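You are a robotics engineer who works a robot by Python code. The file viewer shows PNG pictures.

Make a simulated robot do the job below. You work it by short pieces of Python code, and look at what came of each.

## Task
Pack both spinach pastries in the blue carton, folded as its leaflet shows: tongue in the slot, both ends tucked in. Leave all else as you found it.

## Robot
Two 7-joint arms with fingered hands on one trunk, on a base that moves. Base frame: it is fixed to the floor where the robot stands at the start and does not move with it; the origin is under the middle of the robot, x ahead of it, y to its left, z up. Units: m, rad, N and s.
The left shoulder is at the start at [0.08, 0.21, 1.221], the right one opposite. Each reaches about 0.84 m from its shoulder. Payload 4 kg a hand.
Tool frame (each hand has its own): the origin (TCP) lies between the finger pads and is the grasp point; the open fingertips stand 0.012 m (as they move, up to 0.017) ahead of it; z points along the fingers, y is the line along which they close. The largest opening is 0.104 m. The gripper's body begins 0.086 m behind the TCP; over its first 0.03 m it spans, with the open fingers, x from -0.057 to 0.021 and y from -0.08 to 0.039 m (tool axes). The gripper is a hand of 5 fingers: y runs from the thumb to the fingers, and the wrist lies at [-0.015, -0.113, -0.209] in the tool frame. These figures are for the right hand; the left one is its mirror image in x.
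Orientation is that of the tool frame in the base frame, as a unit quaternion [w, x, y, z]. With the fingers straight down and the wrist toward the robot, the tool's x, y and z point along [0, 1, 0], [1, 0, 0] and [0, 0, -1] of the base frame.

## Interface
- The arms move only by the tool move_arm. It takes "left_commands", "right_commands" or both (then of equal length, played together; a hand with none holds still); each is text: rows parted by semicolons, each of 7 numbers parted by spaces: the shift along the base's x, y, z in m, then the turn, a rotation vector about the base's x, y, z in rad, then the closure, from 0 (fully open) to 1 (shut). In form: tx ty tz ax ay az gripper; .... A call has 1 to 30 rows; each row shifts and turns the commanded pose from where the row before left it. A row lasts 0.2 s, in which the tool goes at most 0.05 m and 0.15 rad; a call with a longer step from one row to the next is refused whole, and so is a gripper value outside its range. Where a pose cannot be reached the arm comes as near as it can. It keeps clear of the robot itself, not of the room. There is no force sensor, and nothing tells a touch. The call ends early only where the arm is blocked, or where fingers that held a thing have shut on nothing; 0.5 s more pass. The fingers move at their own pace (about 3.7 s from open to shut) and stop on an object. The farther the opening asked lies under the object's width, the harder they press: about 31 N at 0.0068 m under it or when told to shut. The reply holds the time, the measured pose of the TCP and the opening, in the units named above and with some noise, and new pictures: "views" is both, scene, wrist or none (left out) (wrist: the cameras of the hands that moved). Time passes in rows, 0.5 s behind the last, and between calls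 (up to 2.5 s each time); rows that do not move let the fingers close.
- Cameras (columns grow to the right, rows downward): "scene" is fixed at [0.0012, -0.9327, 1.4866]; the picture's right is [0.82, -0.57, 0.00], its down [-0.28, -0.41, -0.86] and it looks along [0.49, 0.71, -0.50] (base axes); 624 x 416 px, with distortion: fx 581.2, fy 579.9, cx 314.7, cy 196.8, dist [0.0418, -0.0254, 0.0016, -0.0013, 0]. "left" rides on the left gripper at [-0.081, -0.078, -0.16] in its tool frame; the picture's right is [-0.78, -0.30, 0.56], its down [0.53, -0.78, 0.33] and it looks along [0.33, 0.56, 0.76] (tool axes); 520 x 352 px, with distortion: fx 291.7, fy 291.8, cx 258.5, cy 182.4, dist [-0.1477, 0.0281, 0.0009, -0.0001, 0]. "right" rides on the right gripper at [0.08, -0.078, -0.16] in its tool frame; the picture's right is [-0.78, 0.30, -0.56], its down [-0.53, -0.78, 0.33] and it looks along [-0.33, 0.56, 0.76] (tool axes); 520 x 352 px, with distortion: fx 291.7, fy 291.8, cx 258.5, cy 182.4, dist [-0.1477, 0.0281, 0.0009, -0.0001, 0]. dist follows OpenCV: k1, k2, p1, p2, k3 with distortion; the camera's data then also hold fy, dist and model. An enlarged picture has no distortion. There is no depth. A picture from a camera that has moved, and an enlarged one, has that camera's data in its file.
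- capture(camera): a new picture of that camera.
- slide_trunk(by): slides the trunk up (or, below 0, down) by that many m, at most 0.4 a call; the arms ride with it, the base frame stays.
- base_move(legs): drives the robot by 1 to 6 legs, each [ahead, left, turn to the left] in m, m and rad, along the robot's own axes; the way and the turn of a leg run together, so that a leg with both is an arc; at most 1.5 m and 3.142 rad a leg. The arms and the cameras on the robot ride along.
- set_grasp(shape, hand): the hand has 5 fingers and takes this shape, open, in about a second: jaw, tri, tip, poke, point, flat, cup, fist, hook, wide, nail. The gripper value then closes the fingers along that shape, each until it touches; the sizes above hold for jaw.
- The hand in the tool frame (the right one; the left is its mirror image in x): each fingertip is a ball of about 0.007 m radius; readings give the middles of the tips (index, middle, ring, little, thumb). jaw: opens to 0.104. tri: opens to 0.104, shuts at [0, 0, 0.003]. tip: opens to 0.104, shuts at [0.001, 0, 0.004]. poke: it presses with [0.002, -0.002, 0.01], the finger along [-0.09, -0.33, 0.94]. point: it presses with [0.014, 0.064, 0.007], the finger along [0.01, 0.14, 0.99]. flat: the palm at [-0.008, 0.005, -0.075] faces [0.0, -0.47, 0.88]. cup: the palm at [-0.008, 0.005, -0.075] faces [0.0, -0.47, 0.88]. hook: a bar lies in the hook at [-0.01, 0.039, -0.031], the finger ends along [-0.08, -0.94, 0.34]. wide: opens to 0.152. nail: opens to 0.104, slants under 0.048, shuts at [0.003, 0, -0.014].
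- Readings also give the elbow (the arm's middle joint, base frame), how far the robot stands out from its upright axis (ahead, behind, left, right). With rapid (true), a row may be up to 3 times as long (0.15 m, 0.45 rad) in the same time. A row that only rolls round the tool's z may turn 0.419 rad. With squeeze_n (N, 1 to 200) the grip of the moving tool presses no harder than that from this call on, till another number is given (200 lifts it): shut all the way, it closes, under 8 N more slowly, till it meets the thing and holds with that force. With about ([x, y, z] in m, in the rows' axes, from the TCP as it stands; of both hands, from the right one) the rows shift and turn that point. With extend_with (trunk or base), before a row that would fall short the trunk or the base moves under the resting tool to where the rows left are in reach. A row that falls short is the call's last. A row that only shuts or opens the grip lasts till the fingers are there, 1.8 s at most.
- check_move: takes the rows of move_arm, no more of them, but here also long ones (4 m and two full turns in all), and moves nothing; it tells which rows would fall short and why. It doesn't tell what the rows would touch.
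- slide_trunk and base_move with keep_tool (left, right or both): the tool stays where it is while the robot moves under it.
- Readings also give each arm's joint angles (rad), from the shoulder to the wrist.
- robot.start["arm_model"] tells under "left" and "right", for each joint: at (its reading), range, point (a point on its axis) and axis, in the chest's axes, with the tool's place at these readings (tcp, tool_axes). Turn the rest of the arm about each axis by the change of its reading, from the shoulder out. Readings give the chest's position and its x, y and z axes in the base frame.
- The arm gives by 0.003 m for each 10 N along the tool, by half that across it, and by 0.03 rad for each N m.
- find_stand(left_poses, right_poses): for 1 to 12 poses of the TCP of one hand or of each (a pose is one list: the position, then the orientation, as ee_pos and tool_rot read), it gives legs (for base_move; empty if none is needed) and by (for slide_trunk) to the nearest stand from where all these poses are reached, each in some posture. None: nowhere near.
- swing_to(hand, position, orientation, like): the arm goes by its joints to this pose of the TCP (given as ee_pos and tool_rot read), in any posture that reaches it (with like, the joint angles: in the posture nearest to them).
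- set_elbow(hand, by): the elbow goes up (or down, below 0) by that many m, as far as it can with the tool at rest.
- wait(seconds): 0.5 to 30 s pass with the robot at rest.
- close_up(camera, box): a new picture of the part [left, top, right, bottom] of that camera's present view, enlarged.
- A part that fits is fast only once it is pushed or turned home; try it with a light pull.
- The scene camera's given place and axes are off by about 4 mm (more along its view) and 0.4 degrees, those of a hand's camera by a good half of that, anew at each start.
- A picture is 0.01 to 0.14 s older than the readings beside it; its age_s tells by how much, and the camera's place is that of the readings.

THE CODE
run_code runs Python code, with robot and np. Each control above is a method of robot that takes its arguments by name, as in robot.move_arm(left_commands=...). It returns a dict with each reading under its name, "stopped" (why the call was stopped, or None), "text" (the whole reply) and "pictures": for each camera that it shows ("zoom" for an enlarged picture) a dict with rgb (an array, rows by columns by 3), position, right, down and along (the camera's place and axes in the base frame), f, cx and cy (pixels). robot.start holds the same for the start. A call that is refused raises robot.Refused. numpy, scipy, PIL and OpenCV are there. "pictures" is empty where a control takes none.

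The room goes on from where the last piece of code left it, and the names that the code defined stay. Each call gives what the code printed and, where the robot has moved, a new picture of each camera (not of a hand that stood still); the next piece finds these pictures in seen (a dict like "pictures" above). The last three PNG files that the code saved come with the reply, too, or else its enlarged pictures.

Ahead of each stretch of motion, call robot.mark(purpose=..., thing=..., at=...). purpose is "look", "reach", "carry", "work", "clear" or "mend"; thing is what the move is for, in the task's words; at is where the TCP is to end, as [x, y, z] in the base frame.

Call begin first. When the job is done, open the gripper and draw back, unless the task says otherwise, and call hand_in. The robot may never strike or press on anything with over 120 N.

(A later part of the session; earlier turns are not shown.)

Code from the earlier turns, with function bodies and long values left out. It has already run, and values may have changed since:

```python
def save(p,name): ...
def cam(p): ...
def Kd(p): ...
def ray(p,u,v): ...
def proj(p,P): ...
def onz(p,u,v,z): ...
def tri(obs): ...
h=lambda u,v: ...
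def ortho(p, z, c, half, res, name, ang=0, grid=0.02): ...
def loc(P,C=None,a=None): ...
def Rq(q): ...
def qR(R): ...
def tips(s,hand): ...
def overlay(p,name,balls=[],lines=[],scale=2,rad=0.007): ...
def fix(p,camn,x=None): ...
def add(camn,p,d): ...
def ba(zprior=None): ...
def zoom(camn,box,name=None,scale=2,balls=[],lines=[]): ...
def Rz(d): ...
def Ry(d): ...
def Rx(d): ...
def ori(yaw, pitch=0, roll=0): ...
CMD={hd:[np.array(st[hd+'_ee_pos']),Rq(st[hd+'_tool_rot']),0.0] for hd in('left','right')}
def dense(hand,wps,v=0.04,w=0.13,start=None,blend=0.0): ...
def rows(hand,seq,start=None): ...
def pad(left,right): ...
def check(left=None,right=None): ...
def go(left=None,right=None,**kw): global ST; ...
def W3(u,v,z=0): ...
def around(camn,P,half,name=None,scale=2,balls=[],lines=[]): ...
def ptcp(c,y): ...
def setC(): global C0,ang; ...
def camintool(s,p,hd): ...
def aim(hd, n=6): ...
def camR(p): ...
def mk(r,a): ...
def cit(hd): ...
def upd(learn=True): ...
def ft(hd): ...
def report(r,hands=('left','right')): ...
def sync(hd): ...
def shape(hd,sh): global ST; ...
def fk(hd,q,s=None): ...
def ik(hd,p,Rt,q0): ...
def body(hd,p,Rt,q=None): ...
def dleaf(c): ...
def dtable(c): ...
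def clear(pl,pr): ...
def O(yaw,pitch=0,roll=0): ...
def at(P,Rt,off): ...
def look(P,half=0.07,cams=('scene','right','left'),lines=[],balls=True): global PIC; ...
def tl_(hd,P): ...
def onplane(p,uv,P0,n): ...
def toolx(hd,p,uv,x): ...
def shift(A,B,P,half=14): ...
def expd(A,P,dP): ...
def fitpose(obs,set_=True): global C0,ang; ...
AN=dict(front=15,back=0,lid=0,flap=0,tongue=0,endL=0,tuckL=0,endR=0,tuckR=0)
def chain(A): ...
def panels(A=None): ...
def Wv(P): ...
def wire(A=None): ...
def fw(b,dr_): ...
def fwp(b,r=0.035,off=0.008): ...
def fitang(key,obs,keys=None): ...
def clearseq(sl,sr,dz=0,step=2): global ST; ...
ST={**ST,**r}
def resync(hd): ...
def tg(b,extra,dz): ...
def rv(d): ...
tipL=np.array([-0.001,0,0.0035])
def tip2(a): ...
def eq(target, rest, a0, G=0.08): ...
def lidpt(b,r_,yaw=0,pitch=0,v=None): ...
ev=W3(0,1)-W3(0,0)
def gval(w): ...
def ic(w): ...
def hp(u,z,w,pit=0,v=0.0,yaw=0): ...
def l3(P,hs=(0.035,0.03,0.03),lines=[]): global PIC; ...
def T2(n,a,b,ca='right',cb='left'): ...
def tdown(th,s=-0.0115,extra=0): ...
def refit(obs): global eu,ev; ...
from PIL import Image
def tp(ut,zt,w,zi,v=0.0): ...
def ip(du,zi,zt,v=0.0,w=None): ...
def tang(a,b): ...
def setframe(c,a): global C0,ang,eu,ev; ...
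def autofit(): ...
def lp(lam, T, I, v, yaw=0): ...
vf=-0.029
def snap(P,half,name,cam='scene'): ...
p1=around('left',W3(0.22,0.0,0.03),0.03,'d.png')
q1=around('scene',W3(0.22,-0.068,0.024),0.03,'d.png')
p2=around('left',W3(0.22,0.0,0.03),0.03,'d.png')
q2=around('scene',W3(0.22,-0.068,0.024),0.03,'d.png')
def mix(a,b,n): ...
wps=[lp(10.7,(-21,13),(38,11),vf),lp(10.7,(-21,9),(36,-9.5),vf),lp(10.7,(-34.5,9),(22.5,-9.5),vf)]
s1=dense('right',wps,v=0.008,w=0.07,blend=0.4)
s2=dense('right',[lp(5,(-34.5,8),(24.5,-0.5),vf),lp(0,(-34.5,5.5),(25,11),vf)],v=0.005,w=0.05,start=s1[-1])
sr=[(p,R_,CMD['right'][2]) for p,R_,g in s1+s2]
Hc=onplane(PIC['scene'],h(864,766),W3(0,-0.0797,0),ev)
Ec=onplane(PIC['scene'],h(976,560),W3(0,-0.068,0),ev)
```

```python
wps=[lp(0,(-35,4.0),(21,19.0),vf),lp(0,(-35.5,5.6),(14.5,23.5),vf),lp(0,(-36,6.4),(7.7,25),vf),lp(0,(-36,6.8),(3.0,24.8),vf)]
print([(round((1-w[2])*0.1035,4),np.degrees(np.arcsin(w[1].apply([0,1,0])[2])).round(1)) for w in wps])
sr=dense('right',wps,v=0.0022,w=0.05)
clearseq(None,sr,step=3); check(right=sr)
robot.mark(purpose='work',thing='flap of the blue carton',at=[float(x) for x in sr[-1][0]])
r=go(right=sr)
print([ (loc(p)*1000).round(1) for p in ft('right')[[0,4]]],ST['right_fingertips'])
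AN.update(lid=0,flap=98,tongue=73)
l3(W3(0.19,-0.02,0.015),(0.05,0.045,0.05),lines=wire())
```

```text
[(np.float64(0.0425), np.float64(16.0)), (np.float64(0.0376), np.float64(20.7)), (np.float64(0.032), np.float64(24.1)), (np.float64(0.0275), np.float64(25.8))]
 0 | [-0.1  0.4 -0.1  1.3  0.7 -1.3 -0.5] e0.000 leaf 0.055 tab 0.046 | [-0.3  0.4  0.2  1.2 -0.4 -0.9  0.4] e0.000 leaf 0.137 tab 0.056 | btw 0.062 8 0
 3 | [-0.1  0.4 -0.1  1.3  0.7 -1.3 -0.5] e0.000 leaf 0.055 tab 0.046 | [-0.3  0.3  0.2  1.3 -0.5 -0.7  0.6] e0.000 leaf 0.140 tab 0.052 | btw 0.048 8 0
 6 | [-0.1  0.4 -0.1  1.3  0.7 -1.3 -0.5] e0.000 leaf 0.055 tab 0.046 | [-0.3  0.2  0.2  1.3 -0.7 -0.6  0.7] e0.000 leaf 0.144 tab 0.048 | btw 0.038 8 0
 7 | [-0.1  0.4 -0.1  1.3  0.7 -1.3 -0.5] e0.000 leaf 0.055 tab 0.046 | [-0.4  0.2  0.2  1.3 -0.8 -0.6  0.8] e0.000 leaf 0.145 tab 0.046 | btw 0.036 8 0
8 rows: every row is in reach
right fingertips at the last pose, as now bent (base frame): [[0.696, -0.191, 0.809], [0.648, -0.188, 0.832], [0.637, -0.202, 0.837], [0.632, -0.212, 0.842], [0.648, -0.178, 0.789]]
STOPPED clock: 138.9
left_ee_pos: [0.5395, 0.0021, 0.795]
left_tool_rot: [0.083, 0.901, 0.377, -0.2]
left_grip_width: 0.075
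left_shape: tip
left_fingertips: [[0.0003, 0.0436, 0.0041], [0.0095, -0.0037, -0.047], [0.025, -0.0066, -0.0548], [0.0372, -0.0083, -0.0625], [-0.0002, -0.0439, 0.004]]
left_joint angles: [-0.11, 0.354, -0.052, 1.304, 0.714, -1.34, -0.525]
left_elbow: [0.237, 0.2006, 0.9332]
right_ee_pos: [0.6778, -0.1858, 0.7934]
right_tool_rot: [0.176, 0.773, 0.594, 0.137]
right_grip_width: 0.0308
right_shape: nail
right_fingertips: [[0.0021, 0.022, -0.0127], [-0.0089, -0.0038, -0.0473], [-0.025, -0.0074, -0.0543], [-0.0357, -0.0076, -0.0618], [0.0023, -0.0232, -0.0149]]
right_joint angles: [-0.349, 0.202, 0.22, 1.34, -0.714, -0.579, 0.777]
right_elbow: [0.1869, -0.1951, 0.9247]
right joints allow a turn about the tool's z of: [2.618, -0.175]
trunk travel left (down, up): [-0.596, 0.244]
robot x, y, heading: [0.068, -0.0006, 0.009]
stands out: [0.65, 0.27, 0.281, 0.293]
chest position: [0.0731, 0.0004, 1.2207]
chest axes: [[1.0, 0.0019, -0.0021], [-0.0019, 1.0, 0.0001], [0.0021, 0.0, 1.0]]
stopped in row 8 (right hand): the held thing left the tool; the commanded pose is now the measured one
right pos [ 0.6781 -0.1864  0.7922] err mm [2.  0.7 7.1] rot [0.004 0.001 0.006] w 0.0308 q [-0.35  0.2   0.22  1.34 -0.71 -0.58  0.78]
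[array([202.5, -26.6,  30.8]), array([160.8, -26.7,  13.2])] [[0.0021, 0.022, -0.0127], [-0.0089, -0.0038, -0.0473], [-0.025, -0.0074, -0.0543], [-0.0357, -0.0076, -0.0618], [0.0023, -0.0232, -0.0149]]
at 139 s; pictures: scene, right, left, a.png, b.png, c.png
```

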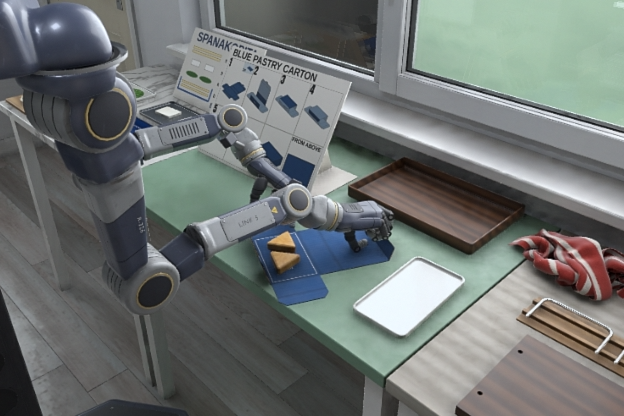

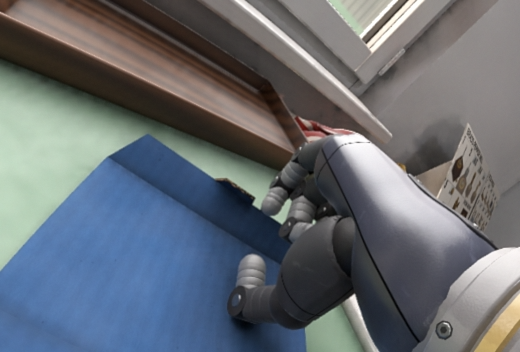

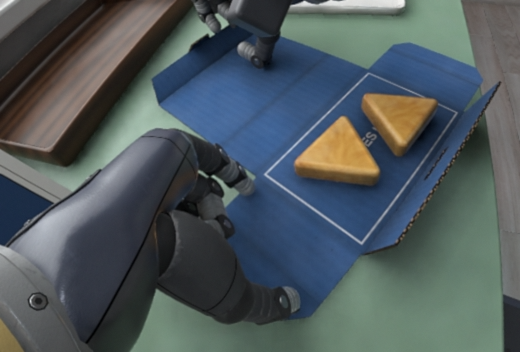

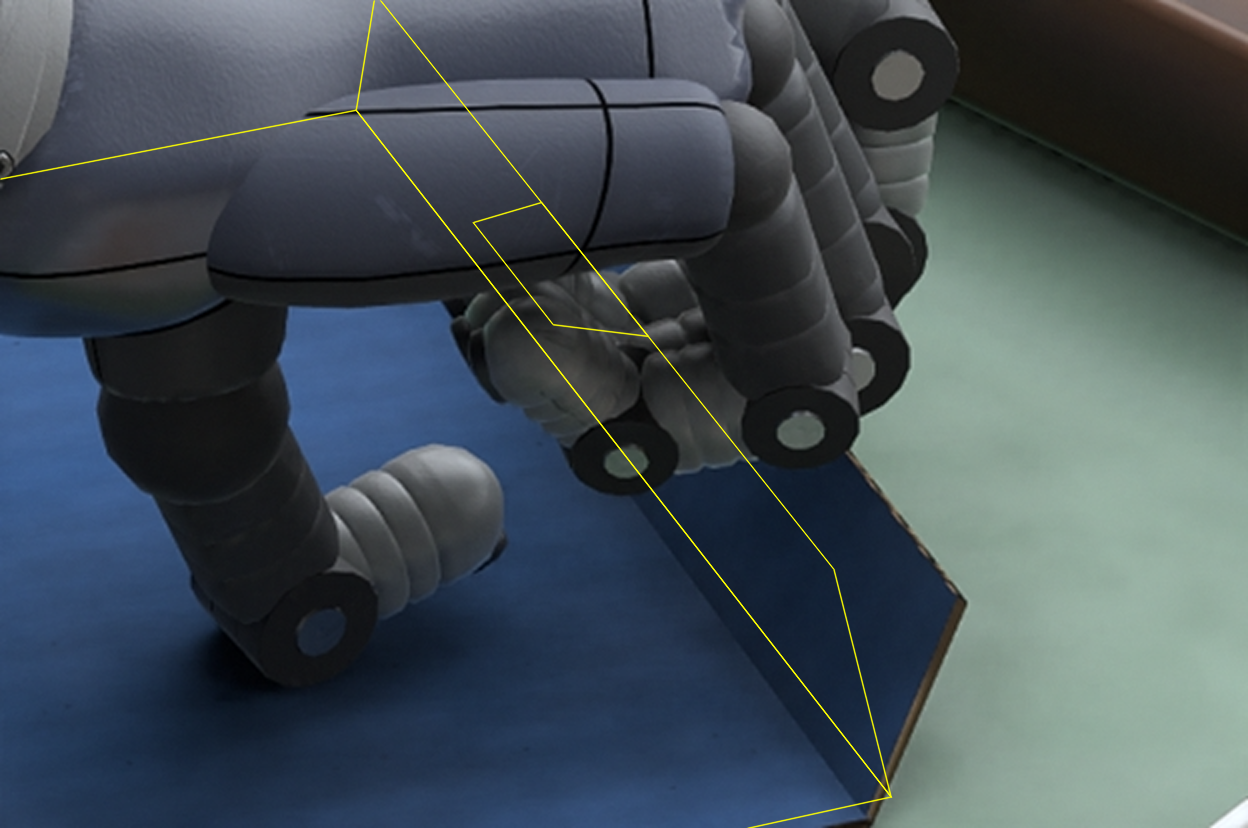

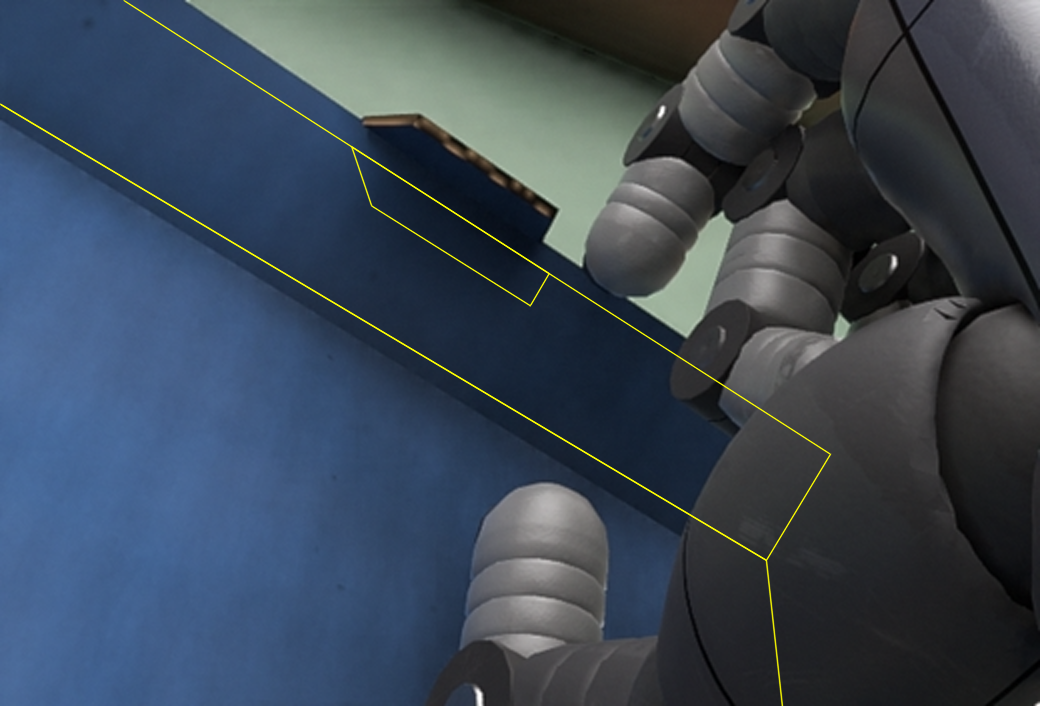

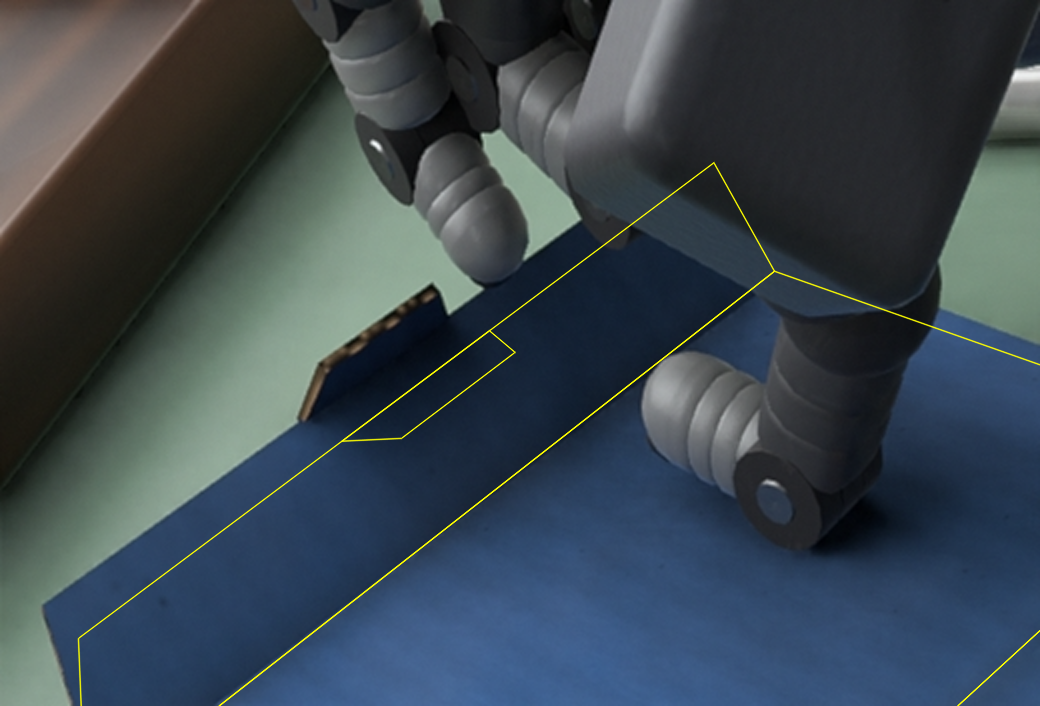

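```python
resync('right'); resync('left')
pS,pL=PIC['scene'],PIC['left']
tang(T2('baseL',(363,121),(303,419),'right','left'),T2('tipL',(420,119),(324,365),'right','left'))
autofit()
fitang('flap',[(pS,(962,601),'flap',2),(pS,(868,822),'flap',3),(pL,(44,605),'flap',1)],['flap','lid'])
print([ (loc(p)*1000).round(1) for p in ft('right')[[0,4]]],[ (loc(p)*1000).round(1) for p in ft('left')[[0,4]]])
from scipy.optimize import fsolve
iR=lambda w:np.array([0.002,w/2+0.0071,-0.0132]); tR=lambda w:np.array([0.002,-(w/2+0.0085),-0.015])
H_=0.1966
def fp(I,xt,v,pre=0.0):
    def pose(x):
        Rq_=rv(x[0])*O(0,0,0); return at(W3(H_+I[0]*1e-3,v,I[1]*1e-3),Rq_,iR(x[1]*1e-3)),Rq_
    def f(x):
        p,Rq_=pose(x); t=loc(p+Rq_.apply(tR(x[1]*1e-3)))*1000
        return [t[0]-H_*1000-xt, t[2]-7.7-max(0,20*np.sin(np.radians(x[0]-10)))]
    x=fsolve(f,[15,30]); p,Rq_=pose(x); print('pitch %.1f w %.1f'%tuple(x),end=' | ')
    return (p-[0,0,pre],Rq_,gval(x[1]*1e-3))
for I in [(22,27),(23,14.5),(19.8,14.7),(8,21.5),(-0.2,22.6),(-6.4,21.7),(-12.8,17.3),(-13.6,16)]: fp(I,-36,vf)
```

```text
sync right [1.  1.1 4.9] [-0.006  0.     0.002]
sync left [2.1 1.5 6.8] [-0.013 -0.015  0.004]
baseL [0.2052 0.014  0.0224] [0.0011, 0.0011] tool [ 0.0426  0.0228 -0.0053]
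tipL [0.2005 0.0096 0.0303] [0.001, 0.001] tool [ 0.0382  0.022  -0.0145]
angle 120.7 len 0.0092
score 39.44063784727747
moved (u,v) mm [-3.6  0.9] turn -1.2
[ 0.5007 -0.1076  0.7825] -16.38
{'flap': 49.1, 'lid': 0.4} [-0.  -0.5 -0.7 -0.8  0.4  1. ]
[array([206.7, -23.2,  30.8]), array([165. , -24.1,  13.2])] [array([43.4, 95.7,  8.4]), array([-33.9, 136.8,   8.8])]
pitch 17.7 w 44.7 | pitch 8.3 w 43.8 | pitch 9.0 w 40.6 | pitch 16.8 w 29.8 | pitch 20.3 w 21.9 | pitch 21.8 w 15.6 | pitch 19.5 w 8.4 | pitch 18.2 w 7.4 |
at 139 s; pictures: scene, d.png
```

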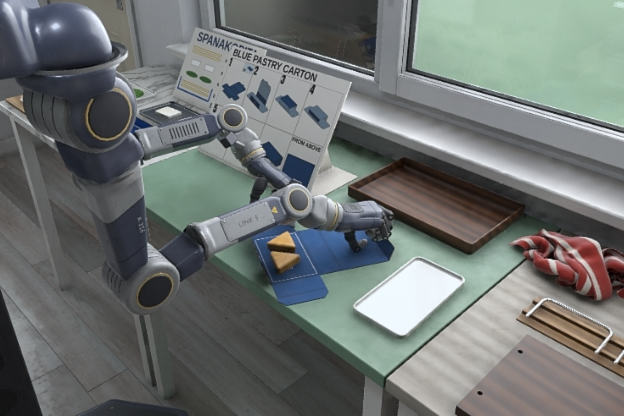

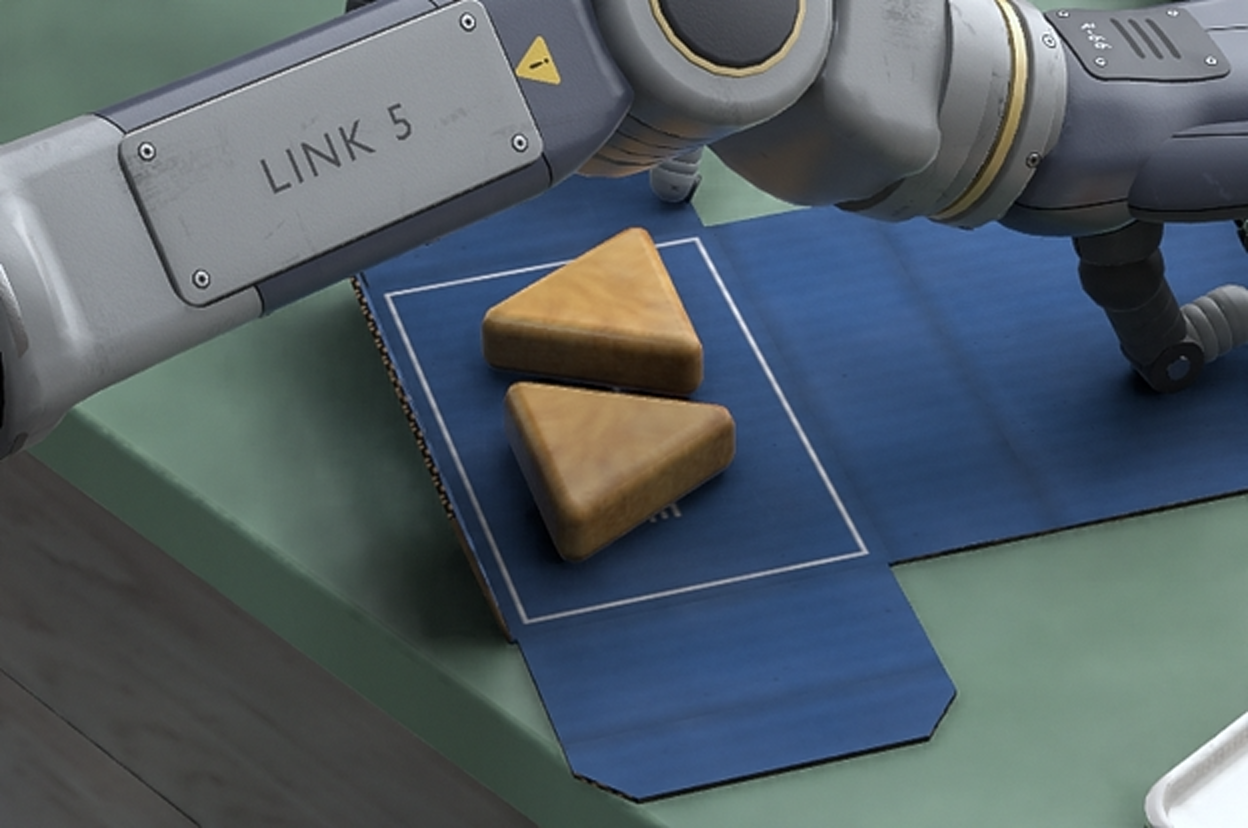

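```python
Rl=O(-30,0,-25)
sl=dense('left',[(at(W3(0.0015,0.1125,0.010),Rl,tipL),Rl,None),(at(W3(0.0015,0.1125,0.001),Rl,tipL),Rl,None)],v=0.004)
CMD['right'][2]=gval(0.030)
wps=[fp((25,28),-33,-0.027,-0.001),fp((27,16),-33,vf,-0.001),fp((23.5,13),-37,vf,-0.001),fp((18,16.5),-42,vf,0.0)]
s1=dense('right',wps,v=0.005,w=0.07,blend=0.3)
s2=dense('right',[fp((14,19),-42,vf,0.003),fp((8,21),-42,vf,0.003),fp((3,21.8),-42,vf,0.003)],v=0.002,w=0.05,start=s1[-1])
sr=s1+s2; print()
clearseq(sl,sr,step=3); check(right=sr)
robot.mark(purpose='mend',thing='flap of the blue carton',at=[float(x) for x in sr[-1][0]])
r=go(left=sl,right=sr)
print([ (loc(p)*1000).round(1) for p in ft('right')[[0,4]]],ST['right_fingertips'])
AN.update(lid=0,flap=98,tongue=73)
autofit()
l3(W3(0.19,-0.02,0.015),(0.05,0.045,0.05),lines=wire())
```

```text
pitch 18.4 w 44.9 | pitch 9.6 w 44.9 | pitch 6.7 w 45.1 | pitch 10.0 w 45.0 | pitch 12.4 w 41.3 | pitch 15.0 w 35.7 | pitch 16.8 w 30.9 | 
 0 | [-0.1  0.4 -0.1  1.3  0.7 -1.3 -0.5] e0.000 leaf 0.060 tab 0.055 | [-0.3  0.2  0.2  1.3 -0.6 -0.6  0.7] e0.000 leaf 0.145 tab 0.054 | btw 0.038 8 0
 3 | [-0.1  0.4 -0.1  1.3  0.7 -1.3 -0.6] e0.000 leaf 0.056 tab 0.046 | [-0.3  0.3  0.2  1.3 -0.5 -0.8  0.5] e0.000 leaf 0.141 tab 0.060 | btw 0.058 8 0
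 6 | [-0.1  0.4 -0.1  1.3  0.7 -1.3 -0.6] e0.000 leaf 0.056 tab 0.046 | [-0.3  0.3  0.2  1.3 -0.4 -0.9  0.5] e0.000 leaf 0.143 tab 0.059 | btw 0.060 8 0
 9 | [-0.1  0.4 -0.1  1.3  0.7 -1.3 -0.6] e0.000 leaf 0.056 tab 0.046 | [-0.3  0.3  0.2  1.3 -0.5 -0.8  0.6] e0.000 leaf 0.147 tab 0.054 | btw 0.049 8 0
10 | [-0.1  0.4 -0.1  1.3  0.7 -1.3 -0.6] e0.000 leaf 0.056 tab 0.046 | [-0.3  0.2  0.2  1.3 -0.5 -0.7  0.6] e0.000 leaf 0.148 tab 0.053 | btw 0.047 8 0
11 rows: every row is in reach
right fingertips at the last pose, as now bent (base frame): [[0.683, -0.191, 0.801], [0.647, -0.192, 0.826], [0.638, -0.206, 0.833], [0.632, -0.216, 0.839], [0.642, -0.179, 0.79]]
STOPPED clock: 142.3
left_ee_pos: [0.5379, 0.0009, 0.7939]
left_tool_rot: [0.074, 0.905, 0.366, -0.205]
left_grip_width: 0.073
left_shape: tip
left_fingertips: [[0.0003, 0.0436, 0.0041], [0.0095, -0.0037, -0.047], [0.025, -0.0066, -0.0548], [0.0372, -0.0083, -0.0625], [0.0028, -0.0451, 0.0027]]
left_joint angles: [-0.112, 0.368, -0.059, 1.29, 0.712, -1.361, -0.534]
left_elbow: [0.2379, 0.2022, 0.9333]
right_ee_pos: [0.6683, -0.1883, 0.7857]
right_tool_rot: [0.119, 0.792, 0.593, 0.087]
right_grip_width: 0.0354
right_shape: nail
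right_fingertips: [[0.0008, 0.0267, -0.0127], [-0.0089, -0.0038, -0.0473], [-0.0244, -0.0069, -0.055], [-0.0357, -0.0076, -0.0618], [0.0022, -0.0238, -0.0148]]
right_joint angles: [-0.325, 0.25, 0.215, 1.353, -0.536, -0.756, 0.607]
right_elbow: [0.2019, -0.1868, 0.9238]
left joints allow a turn about the tool's z of: [1.396, -2.793]
right joints allow a turn about the tool's z of: [2.443, -3.142]
trunk travel left (down, up): [-0.596, 0.244]
robot x, y, heading: [0.068, -0.0006, 0.009]
stands out: [0.65, 0.27, 0.281, 0.292]
chest position: [0.0732, 0.0003, 1.2208]
chest axes: [[1.0, 0.002, -0.0022], [-0.002, 1.0, 0.0001], [0.0022, -0.0001, 1.0]]
stopped in row 11 (right hand): the held thing left the tool; the commanded pose is now the measured one
left pos [0.537  0.0012 0.7937] err mm [ 1.4 -0.4  7.5] rot [0.012 0.011 0.005] w 0.073 q [-0.11  0.37 -0.06  1.29  0.71 -1.36 -0.53]
right pos [ 0.6683 -0.189   0.7848] err mm [ 1.9 -0.4  2.7] rot [-0.003  0.002  0.001] w 0.0354 q [-0.32  0.25  0.22  1.35 -0.54 -0.76  0.61]
[array([205.7, -30. ,  22.2]), array([156.7, -28.7,   9.6])] [[0.0008, 0.0267, -0.0127], [-0.0089, -0.0038, -0.0473], [-0.0244, -0.0069, -0.055], [-0.0357, -0.0076, -0.0618], [0.0022, -0.0238, -0.0148]]
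score 39.47767305425115
moved (u,v) mm [-12.3   3.1] turn -1.75
[ 0.4898 -0.1012  0.7825] -18.13
at 142 s; pictures: scene, right, a.png, b.png, c.png
```

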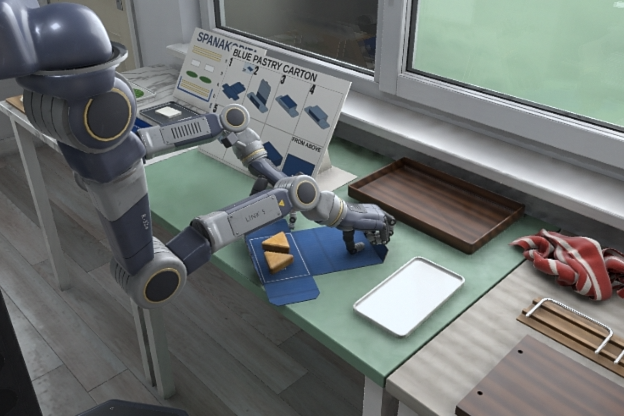

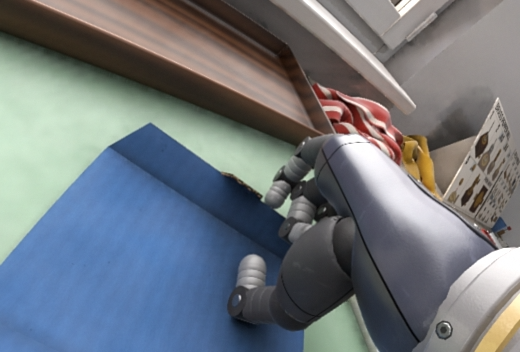

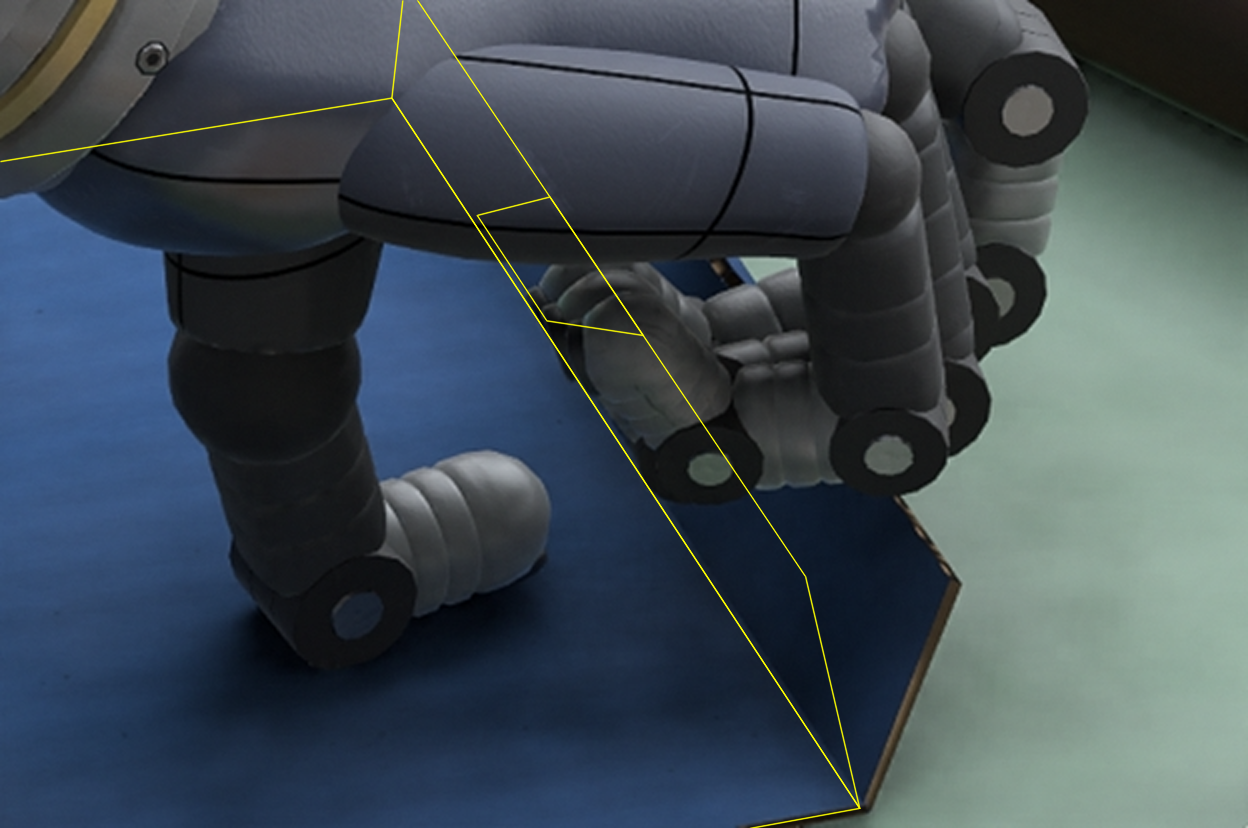

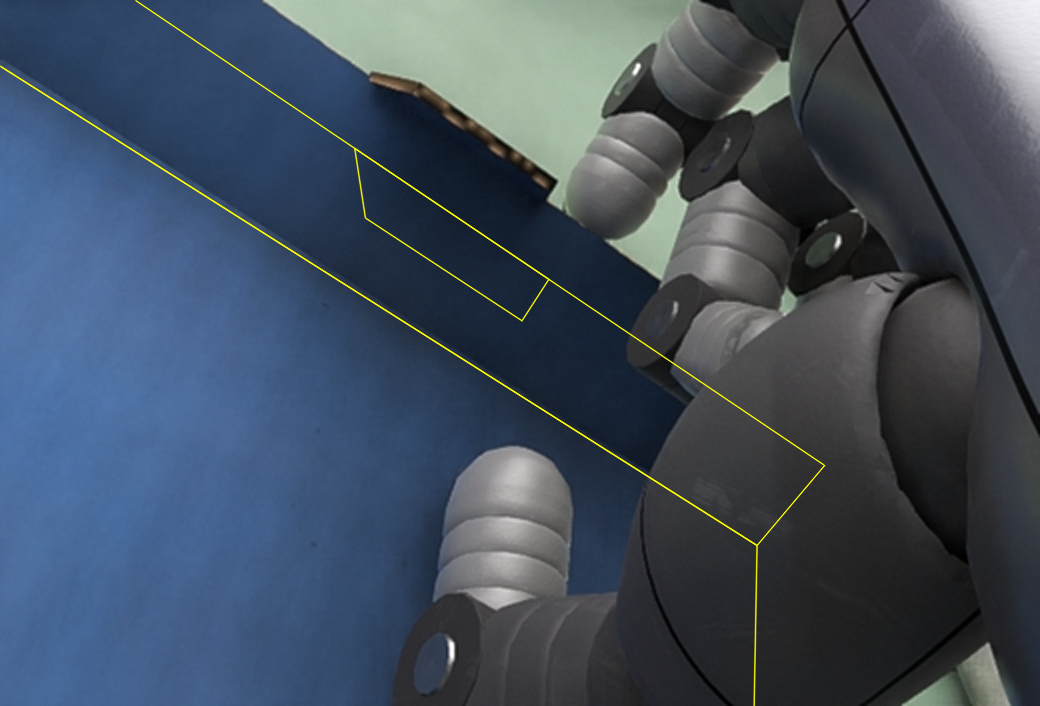

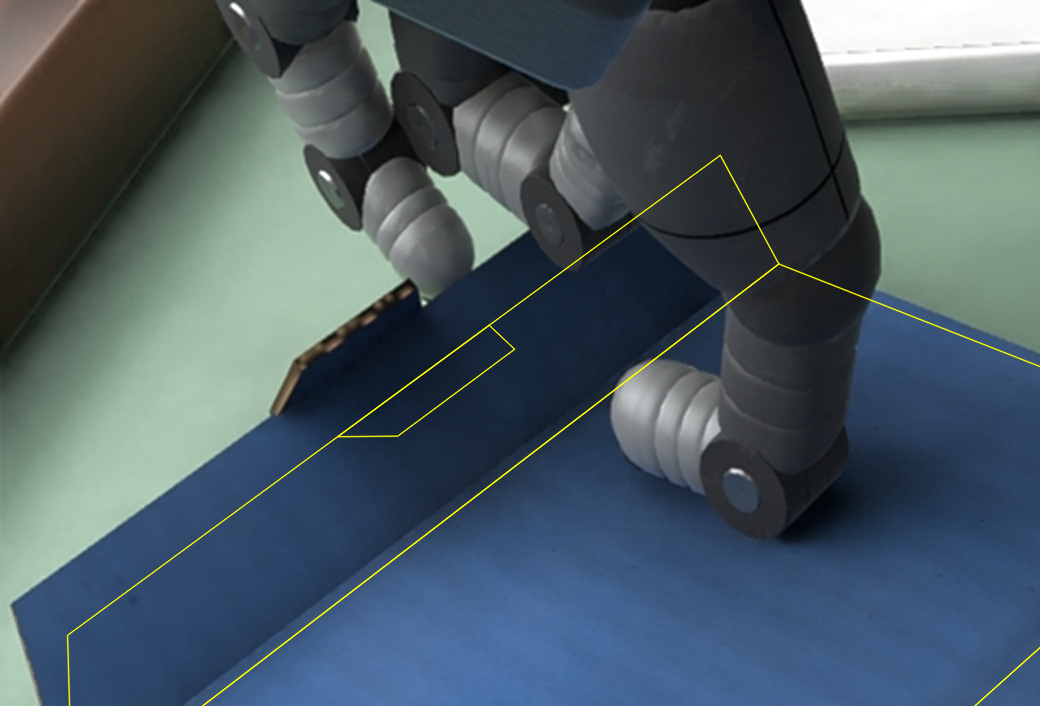

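```python
resync('right'); resync('left')
def seq(hand,items,start=None):
    # items: (waypoints, v, w, dwell rows)
    out=[]
    for wps,v,w,dw in items:
        s=dense(hand,wps,v=v,w=w,start=out[-1] if out else start); out+=s+[s[-1]]*dw
    return out
Rl=O(-30,0,-25)
sl=seq('left',[([(CMD['left'][0]+[0,0,0.004],None,None),(at(W3(0.000,0.1125,0.012),Rl,tipL),Rl,None)],0.006,0.05,1),([(at(W3(0.000,0.1125,0.001),Rl,tipL),Rl,None)],0.005,0.05,0)])
CMD['right'][2]=gval(0.035)
sr=seq('right',[([fp((30,21),-29.5,vf,-0.001)],0.003,0.05,2),([fp((29.5,12),-30.5,vf,-0.001)],0.003,0.05,2),([fp((23,12),-37,vf,-0.001)],0.002,0.05,1),([fp((18.5,16),-41.5,vf,0.0)],0.0015,0.03,0)])
print()
sr=[(p,R_,gval(0.045)) if i>=1 else (p,R_,g) for i,(p,R_,g) in enumerate(sr)]
sr=[tuple(CMD['right'])]*5+sr
clearseq(sl,sr,step=4); check(left=sl,right=sr)
robot.mark(purpose='mend',thing='flap of the blue carton',at=[float(x) for x in sr[-1][0]])
r=go(left=sl,right=sr)
autofit()
print([ (loc(p)*1000).round(1) for p in ft('right')[[0,4]]],ST['right_fingertips'],[ (loc(p)*1000).round(1) for p in ft('left')[[0,4]]])
AN.update(lid=0,flap=62,tongue=73)
l3(W3(0.19,-0.02,0.015),(0.05,0.045,0.05),lines=wire())
```

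```text
sync right [0.3 0.3 1.5] [-0.001 -0.009  0.002]
sync left [ 1.5 -0.   6.1] [-0.011 -0.015 -0.004]
pitch 13.3 w 45.1 | pitch 5.8 w 44.5 | pitch 5.8 w 44.5 | pitch 9.6 w 44.9 | 
 0 | [-0.1  0.4 -0.1  1.3  0.7 -1.4 -0.5] e0.000 leaf 0.060 tab 0.056 | [-0.3  0.3  0.2  1.3 -0.5 -0.7  0.6] e0.000 leaf 0.148 tab 0.055 | btw 0.042 8 0
 4 | [-0.1  0.3 -0.1  1.3  0.7 -1.4 -0.6] e0.000 leaf 0.066 tab 0.054 | [-0.3  0.3  0.2  1.3 -0.5 -0.7  0.6] e0.000 leaf 0.148 tab 0.055 | btw 0.047 8 0
 8 | [-0.1  0.3 -0.1  1.3  0.7 -1.4 -0.6] e0.000 leaf 0.062 tab 0.046 | [-0.3  0.3  0.2  1.3 -0.5 -0.8  0.6] e0.000 leaf 0.144 tab 0.060 | btw 0.061 8 0
12 | [-0.1  0.3 -0.1  1.3  0.7 -1.4 -0.6] e0.000 leaf 0.062 tab 0.046 | [-0.3  0.4  0.2  1.3 -0.4 -1.   0.5] e0.000 leaf 0.142 tab 0.061 | btw 0.074 8 0
16 | [-0.1  0.3 -0.1  1.3  0.7 -1.4 -0.6] e0.000 leaf 0.062 tab 0.046 | [-0.3  0.4  0.2  1.3 -0.4 -1.   0.5] e0.000 leaf 0.143 tab 0.061 | btw 0.073 8 0
20 | [-0.1  0.3 -0.1  1.3  0.7 -1.4 -0.6] e0.000 leaf 0.062 tab 0.046 | [-0.3  0.3  0.2  1.3 -0.4 -0.9  0.5] e0.000 leaf 0.145 tab 0.060 | btw 0.068 8 0
22 | [-0.1  0.3 -0.1  1.3  0.7 -1.4 -0.6] e0.000 leaf 0.062 tab 0.046 | [-0.3  0.3  0.2  1.3 -0.4 -0.9  0.5] e0.000 leaf 0.147 tab 0.059 | btw 0.062 8 0
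23 rows: every row is in reach
left fingertips at the last pose, as now bent (base frame): [[0.555, -0.026, 0.783], [0.545, 0.029, 0.825], [0.556, 0.044, 0.825], [0.566, 0.054, 0.827], [0.498, 0.042, 0.782]]
right fingertips at the last pose, as now bent (base frame): [[0.683, -0.196, 0.798], [0.645, -0.194, 0.826], [0.637, -0.207, 0.834], [0.631, -0.218, 0.84], [0.635, -0.179, 0.791]]
left pos [0.5275 0.0082 0.7939] err mm [0.9 0.8 7.7] rot [0.01  0.    0.003] w 0.074 q [-0.1   0.35 -0.06  1.31  0.72 -1.38 -0.58]
right pos [ 0.6597 -0.1908  0.7815] err mm [ 0.8 -1.6  1. ] rot [-0.001  0.001  0.002] w 0.0457 q [-0.31  0.3   0.22  1.34 -0.44 -0.9   0.53]
score 39.63793209988562
moved (u,v) mm [-12.7   0.5] turn -0.18
[ 0.4779 -0.0967  0.7825] -18.31
[array([229.3, -30.6,  17.7]), array([169.2, -31.6,   8.7])] [[0.0014, 0.0299, -0.0139], [-0.0089, -0.0038, -0.0473], [-0.0252, -0.0073, -0.0551], [-0.0365, -0.0075, -0.0618], [0.0008, -0.0309, -0.0149]] [array([51.3, 92.4,  7.2]), array([-24.7, 135.2,   9.6])]
at 147 s; pictures: scene, right, left, a.png, b.png, c.png
```

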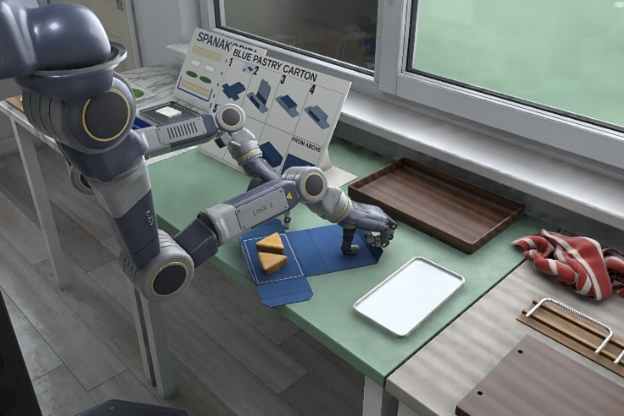

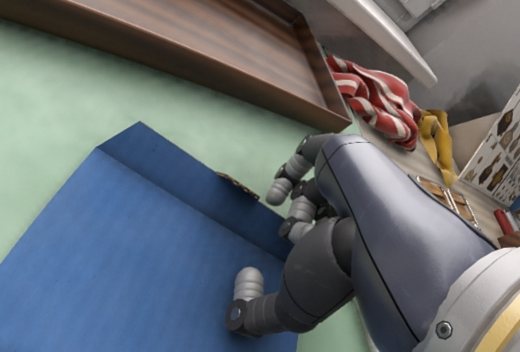

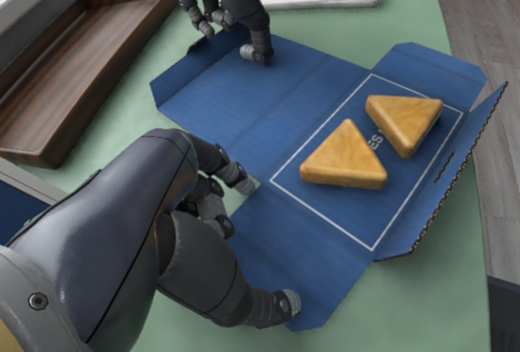

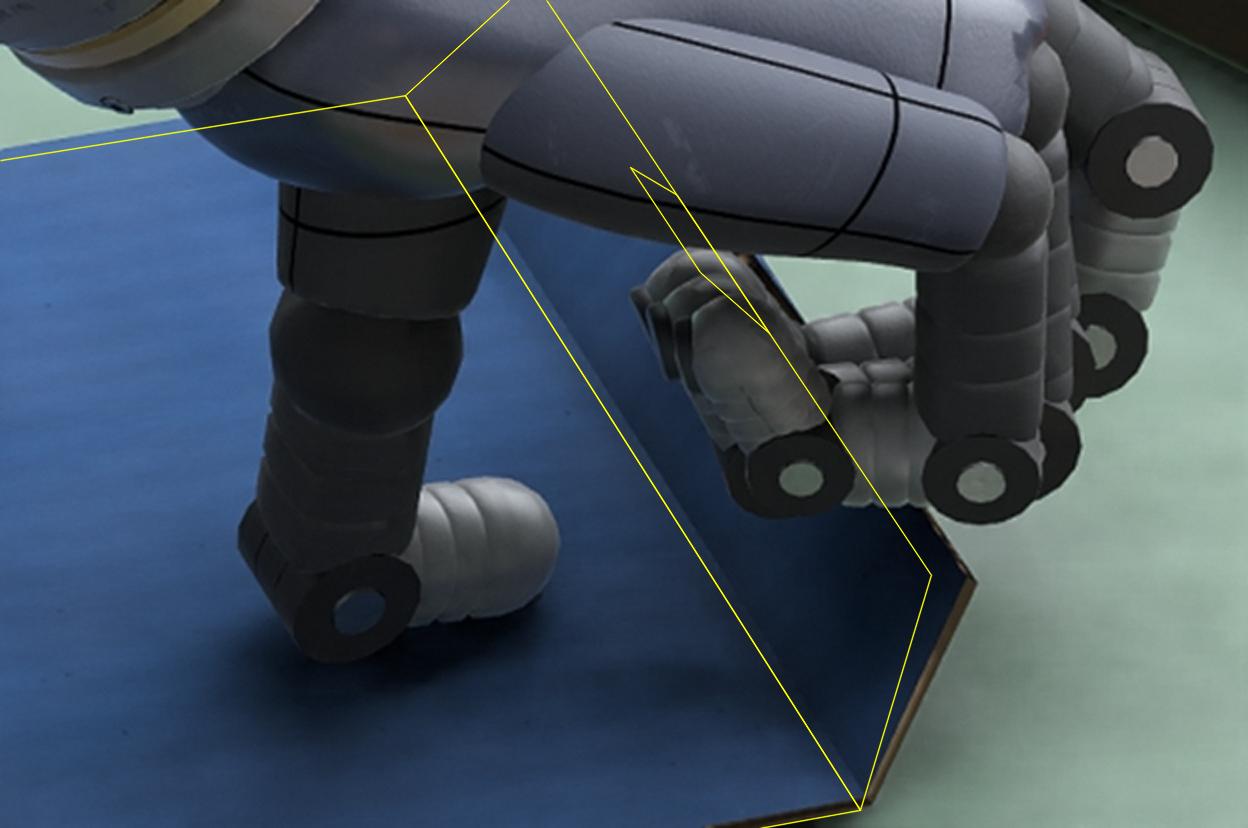

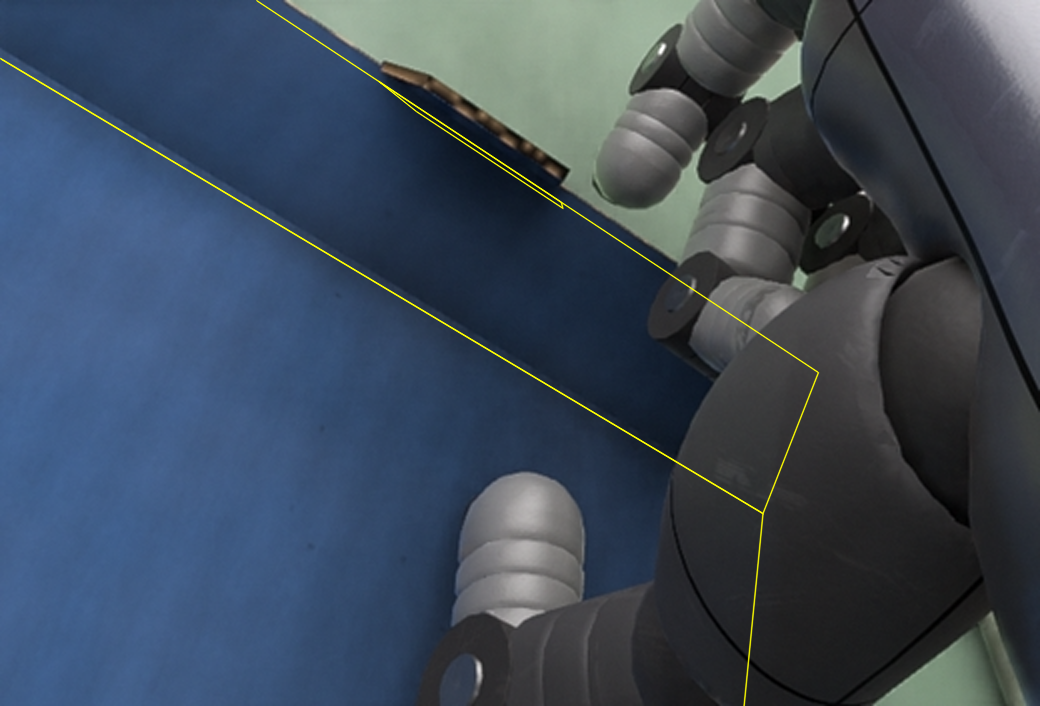

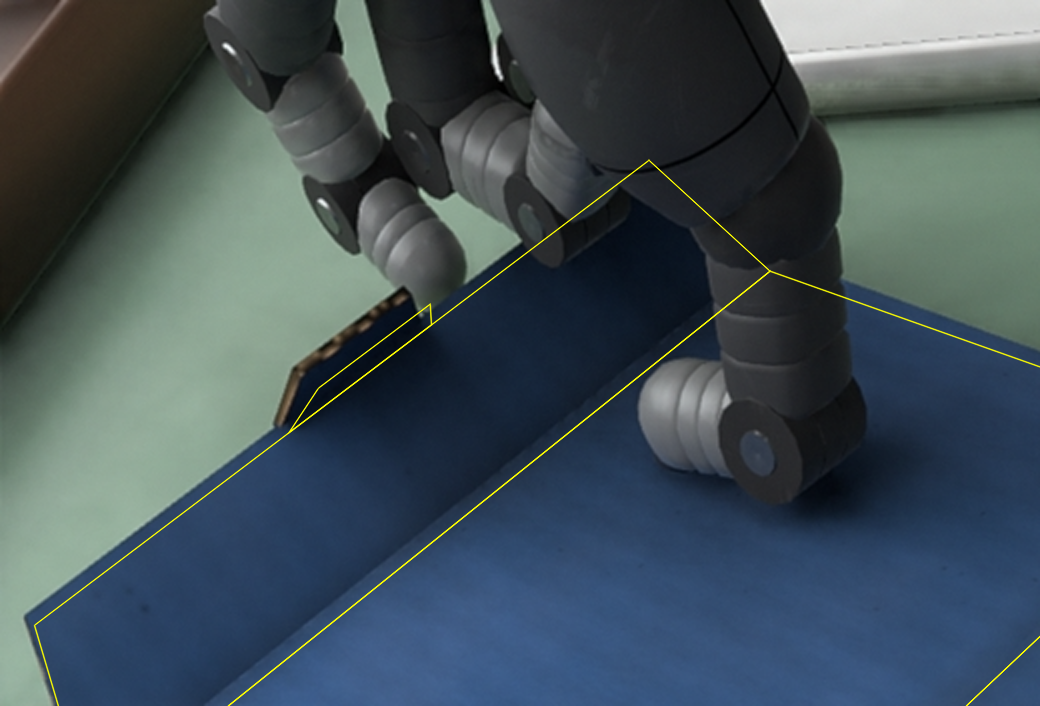

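```python
print(r['text'])
F=ft('left')
around('scene',F[0],0.03,'a.png'); around('left',F[0],0.025,'b.png'); around('left',F[4],0.025,'c.png')
print([ (j['range']) for j in robot.start['arm_model']['left']['joints']] if 'joints' in robot.start['arm_model']['left'] else robot.start['arm_model']['left'])
```

```text
clock: 147.4
left_ee_pos: [0.5282, 0.008, 0.7931]
left_tool_rot: [0.074, 0.911, 0.351, -0.201]
left_grip_width: 0.074
left_shape: tip
left_fingertips: [[0.0003, 0.0436, 0.0041], [0.0095, -0.0037, -0.047], [0.025, -0.0066, -0.0548], [0.0372, -0.0083, -0.0625], [-0.0007, -0.0437, 0.0027]]
left_joint angles: [-0.096, 0.347, -0.056, 1.312, 0.724, -1.384, -0.578]
left_elbow: [0.234, 0.2013, 0.932]
right_ee_pos: [0.6598, -0.1892, 0.7822]
right_tool_rot: [0.067, 0.806, 0.586, 0.049]
right_grip_width: 0.0457
right_shape: nail
right_fingertips: [[0.0014, 0.0299, -0.0139], [-0.0089, -0.0038, -0.0473], [-0.0252, -0.0073, -0.0551], [-0.0365, -0.0075, -0.0618], [0.0008, -0.0309, -0.0149]]
right_joint angles: [-0.309, 0.304, 0.223, 1.344, -0.442, -0.904, 0.527]
right_elbow: [0.2173, -0.1842, 0.93]
left joints allow a turn about the tool's z of: [1.396, -2.967]
right joints allow a turn about the tool's z of: [1.92, -2.443]
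trunk travel left (down, up): [-0.596, 0.244]
robot x, y, heading: [0.068, -0.0007, 0.009]
stands out: [0.649, 0.27, 0.28, 0.292]
chest position: [0.0713, -0.0, 1.2209]
chest axes: [[1.0, 0.0018, -0.0011], [-0.0018, 1.0, 0.0004], [0.0011, -0.0004, 1.0]]
{'at': [-0.17663, 0.36704, -0.15376, 2.08008, -0.15097, -1.82422, 0.25307], 'range': [[-1.8675, 1.8675], [-1.15192, 2.16421], [-2.56563, 2.56563], [0.03491, 2.56563], [-2.86234, 2.86234], [-2.00713, 2.00713], [-3.00197, 3.00197]], 'point': [[0.0777, 0.2105, 0.0702], [0.0778, 0.2105, 0.0002], [0.1097, 0.2048, -0.0838], [0.1666, 0.1977, -0.2868], [0.2091, 0.1786, -0.2005], [0.3306, 0.1293, -0.0442], [0.3729, 0.1292, -0.1]], 'axis': [[-0.0018, 0.0004, 1.0], [-0.1757, -0.9844, 0.0001], [-0.3549, 0.0634, 0.9328], [-0.3142, -0.9477, -0.0551], [-0.5958, 0.2421, -0.7658], [-0.1995, -0.9682, -0.1508], [-0.6038, 0.0002, 0.7971]], 'slides': [False, False, False, False, False, False, False], 'tcp': [0.4446, 0.1142, -0.2532], 'tool_axes': [[-0.0001, 1.0, -0.0003], [1.0, 0.0001, 0.0025], [0.0025, -0.0003, -1.0]]}
at 147 s; pictures: a.png, b.png, c.png
```

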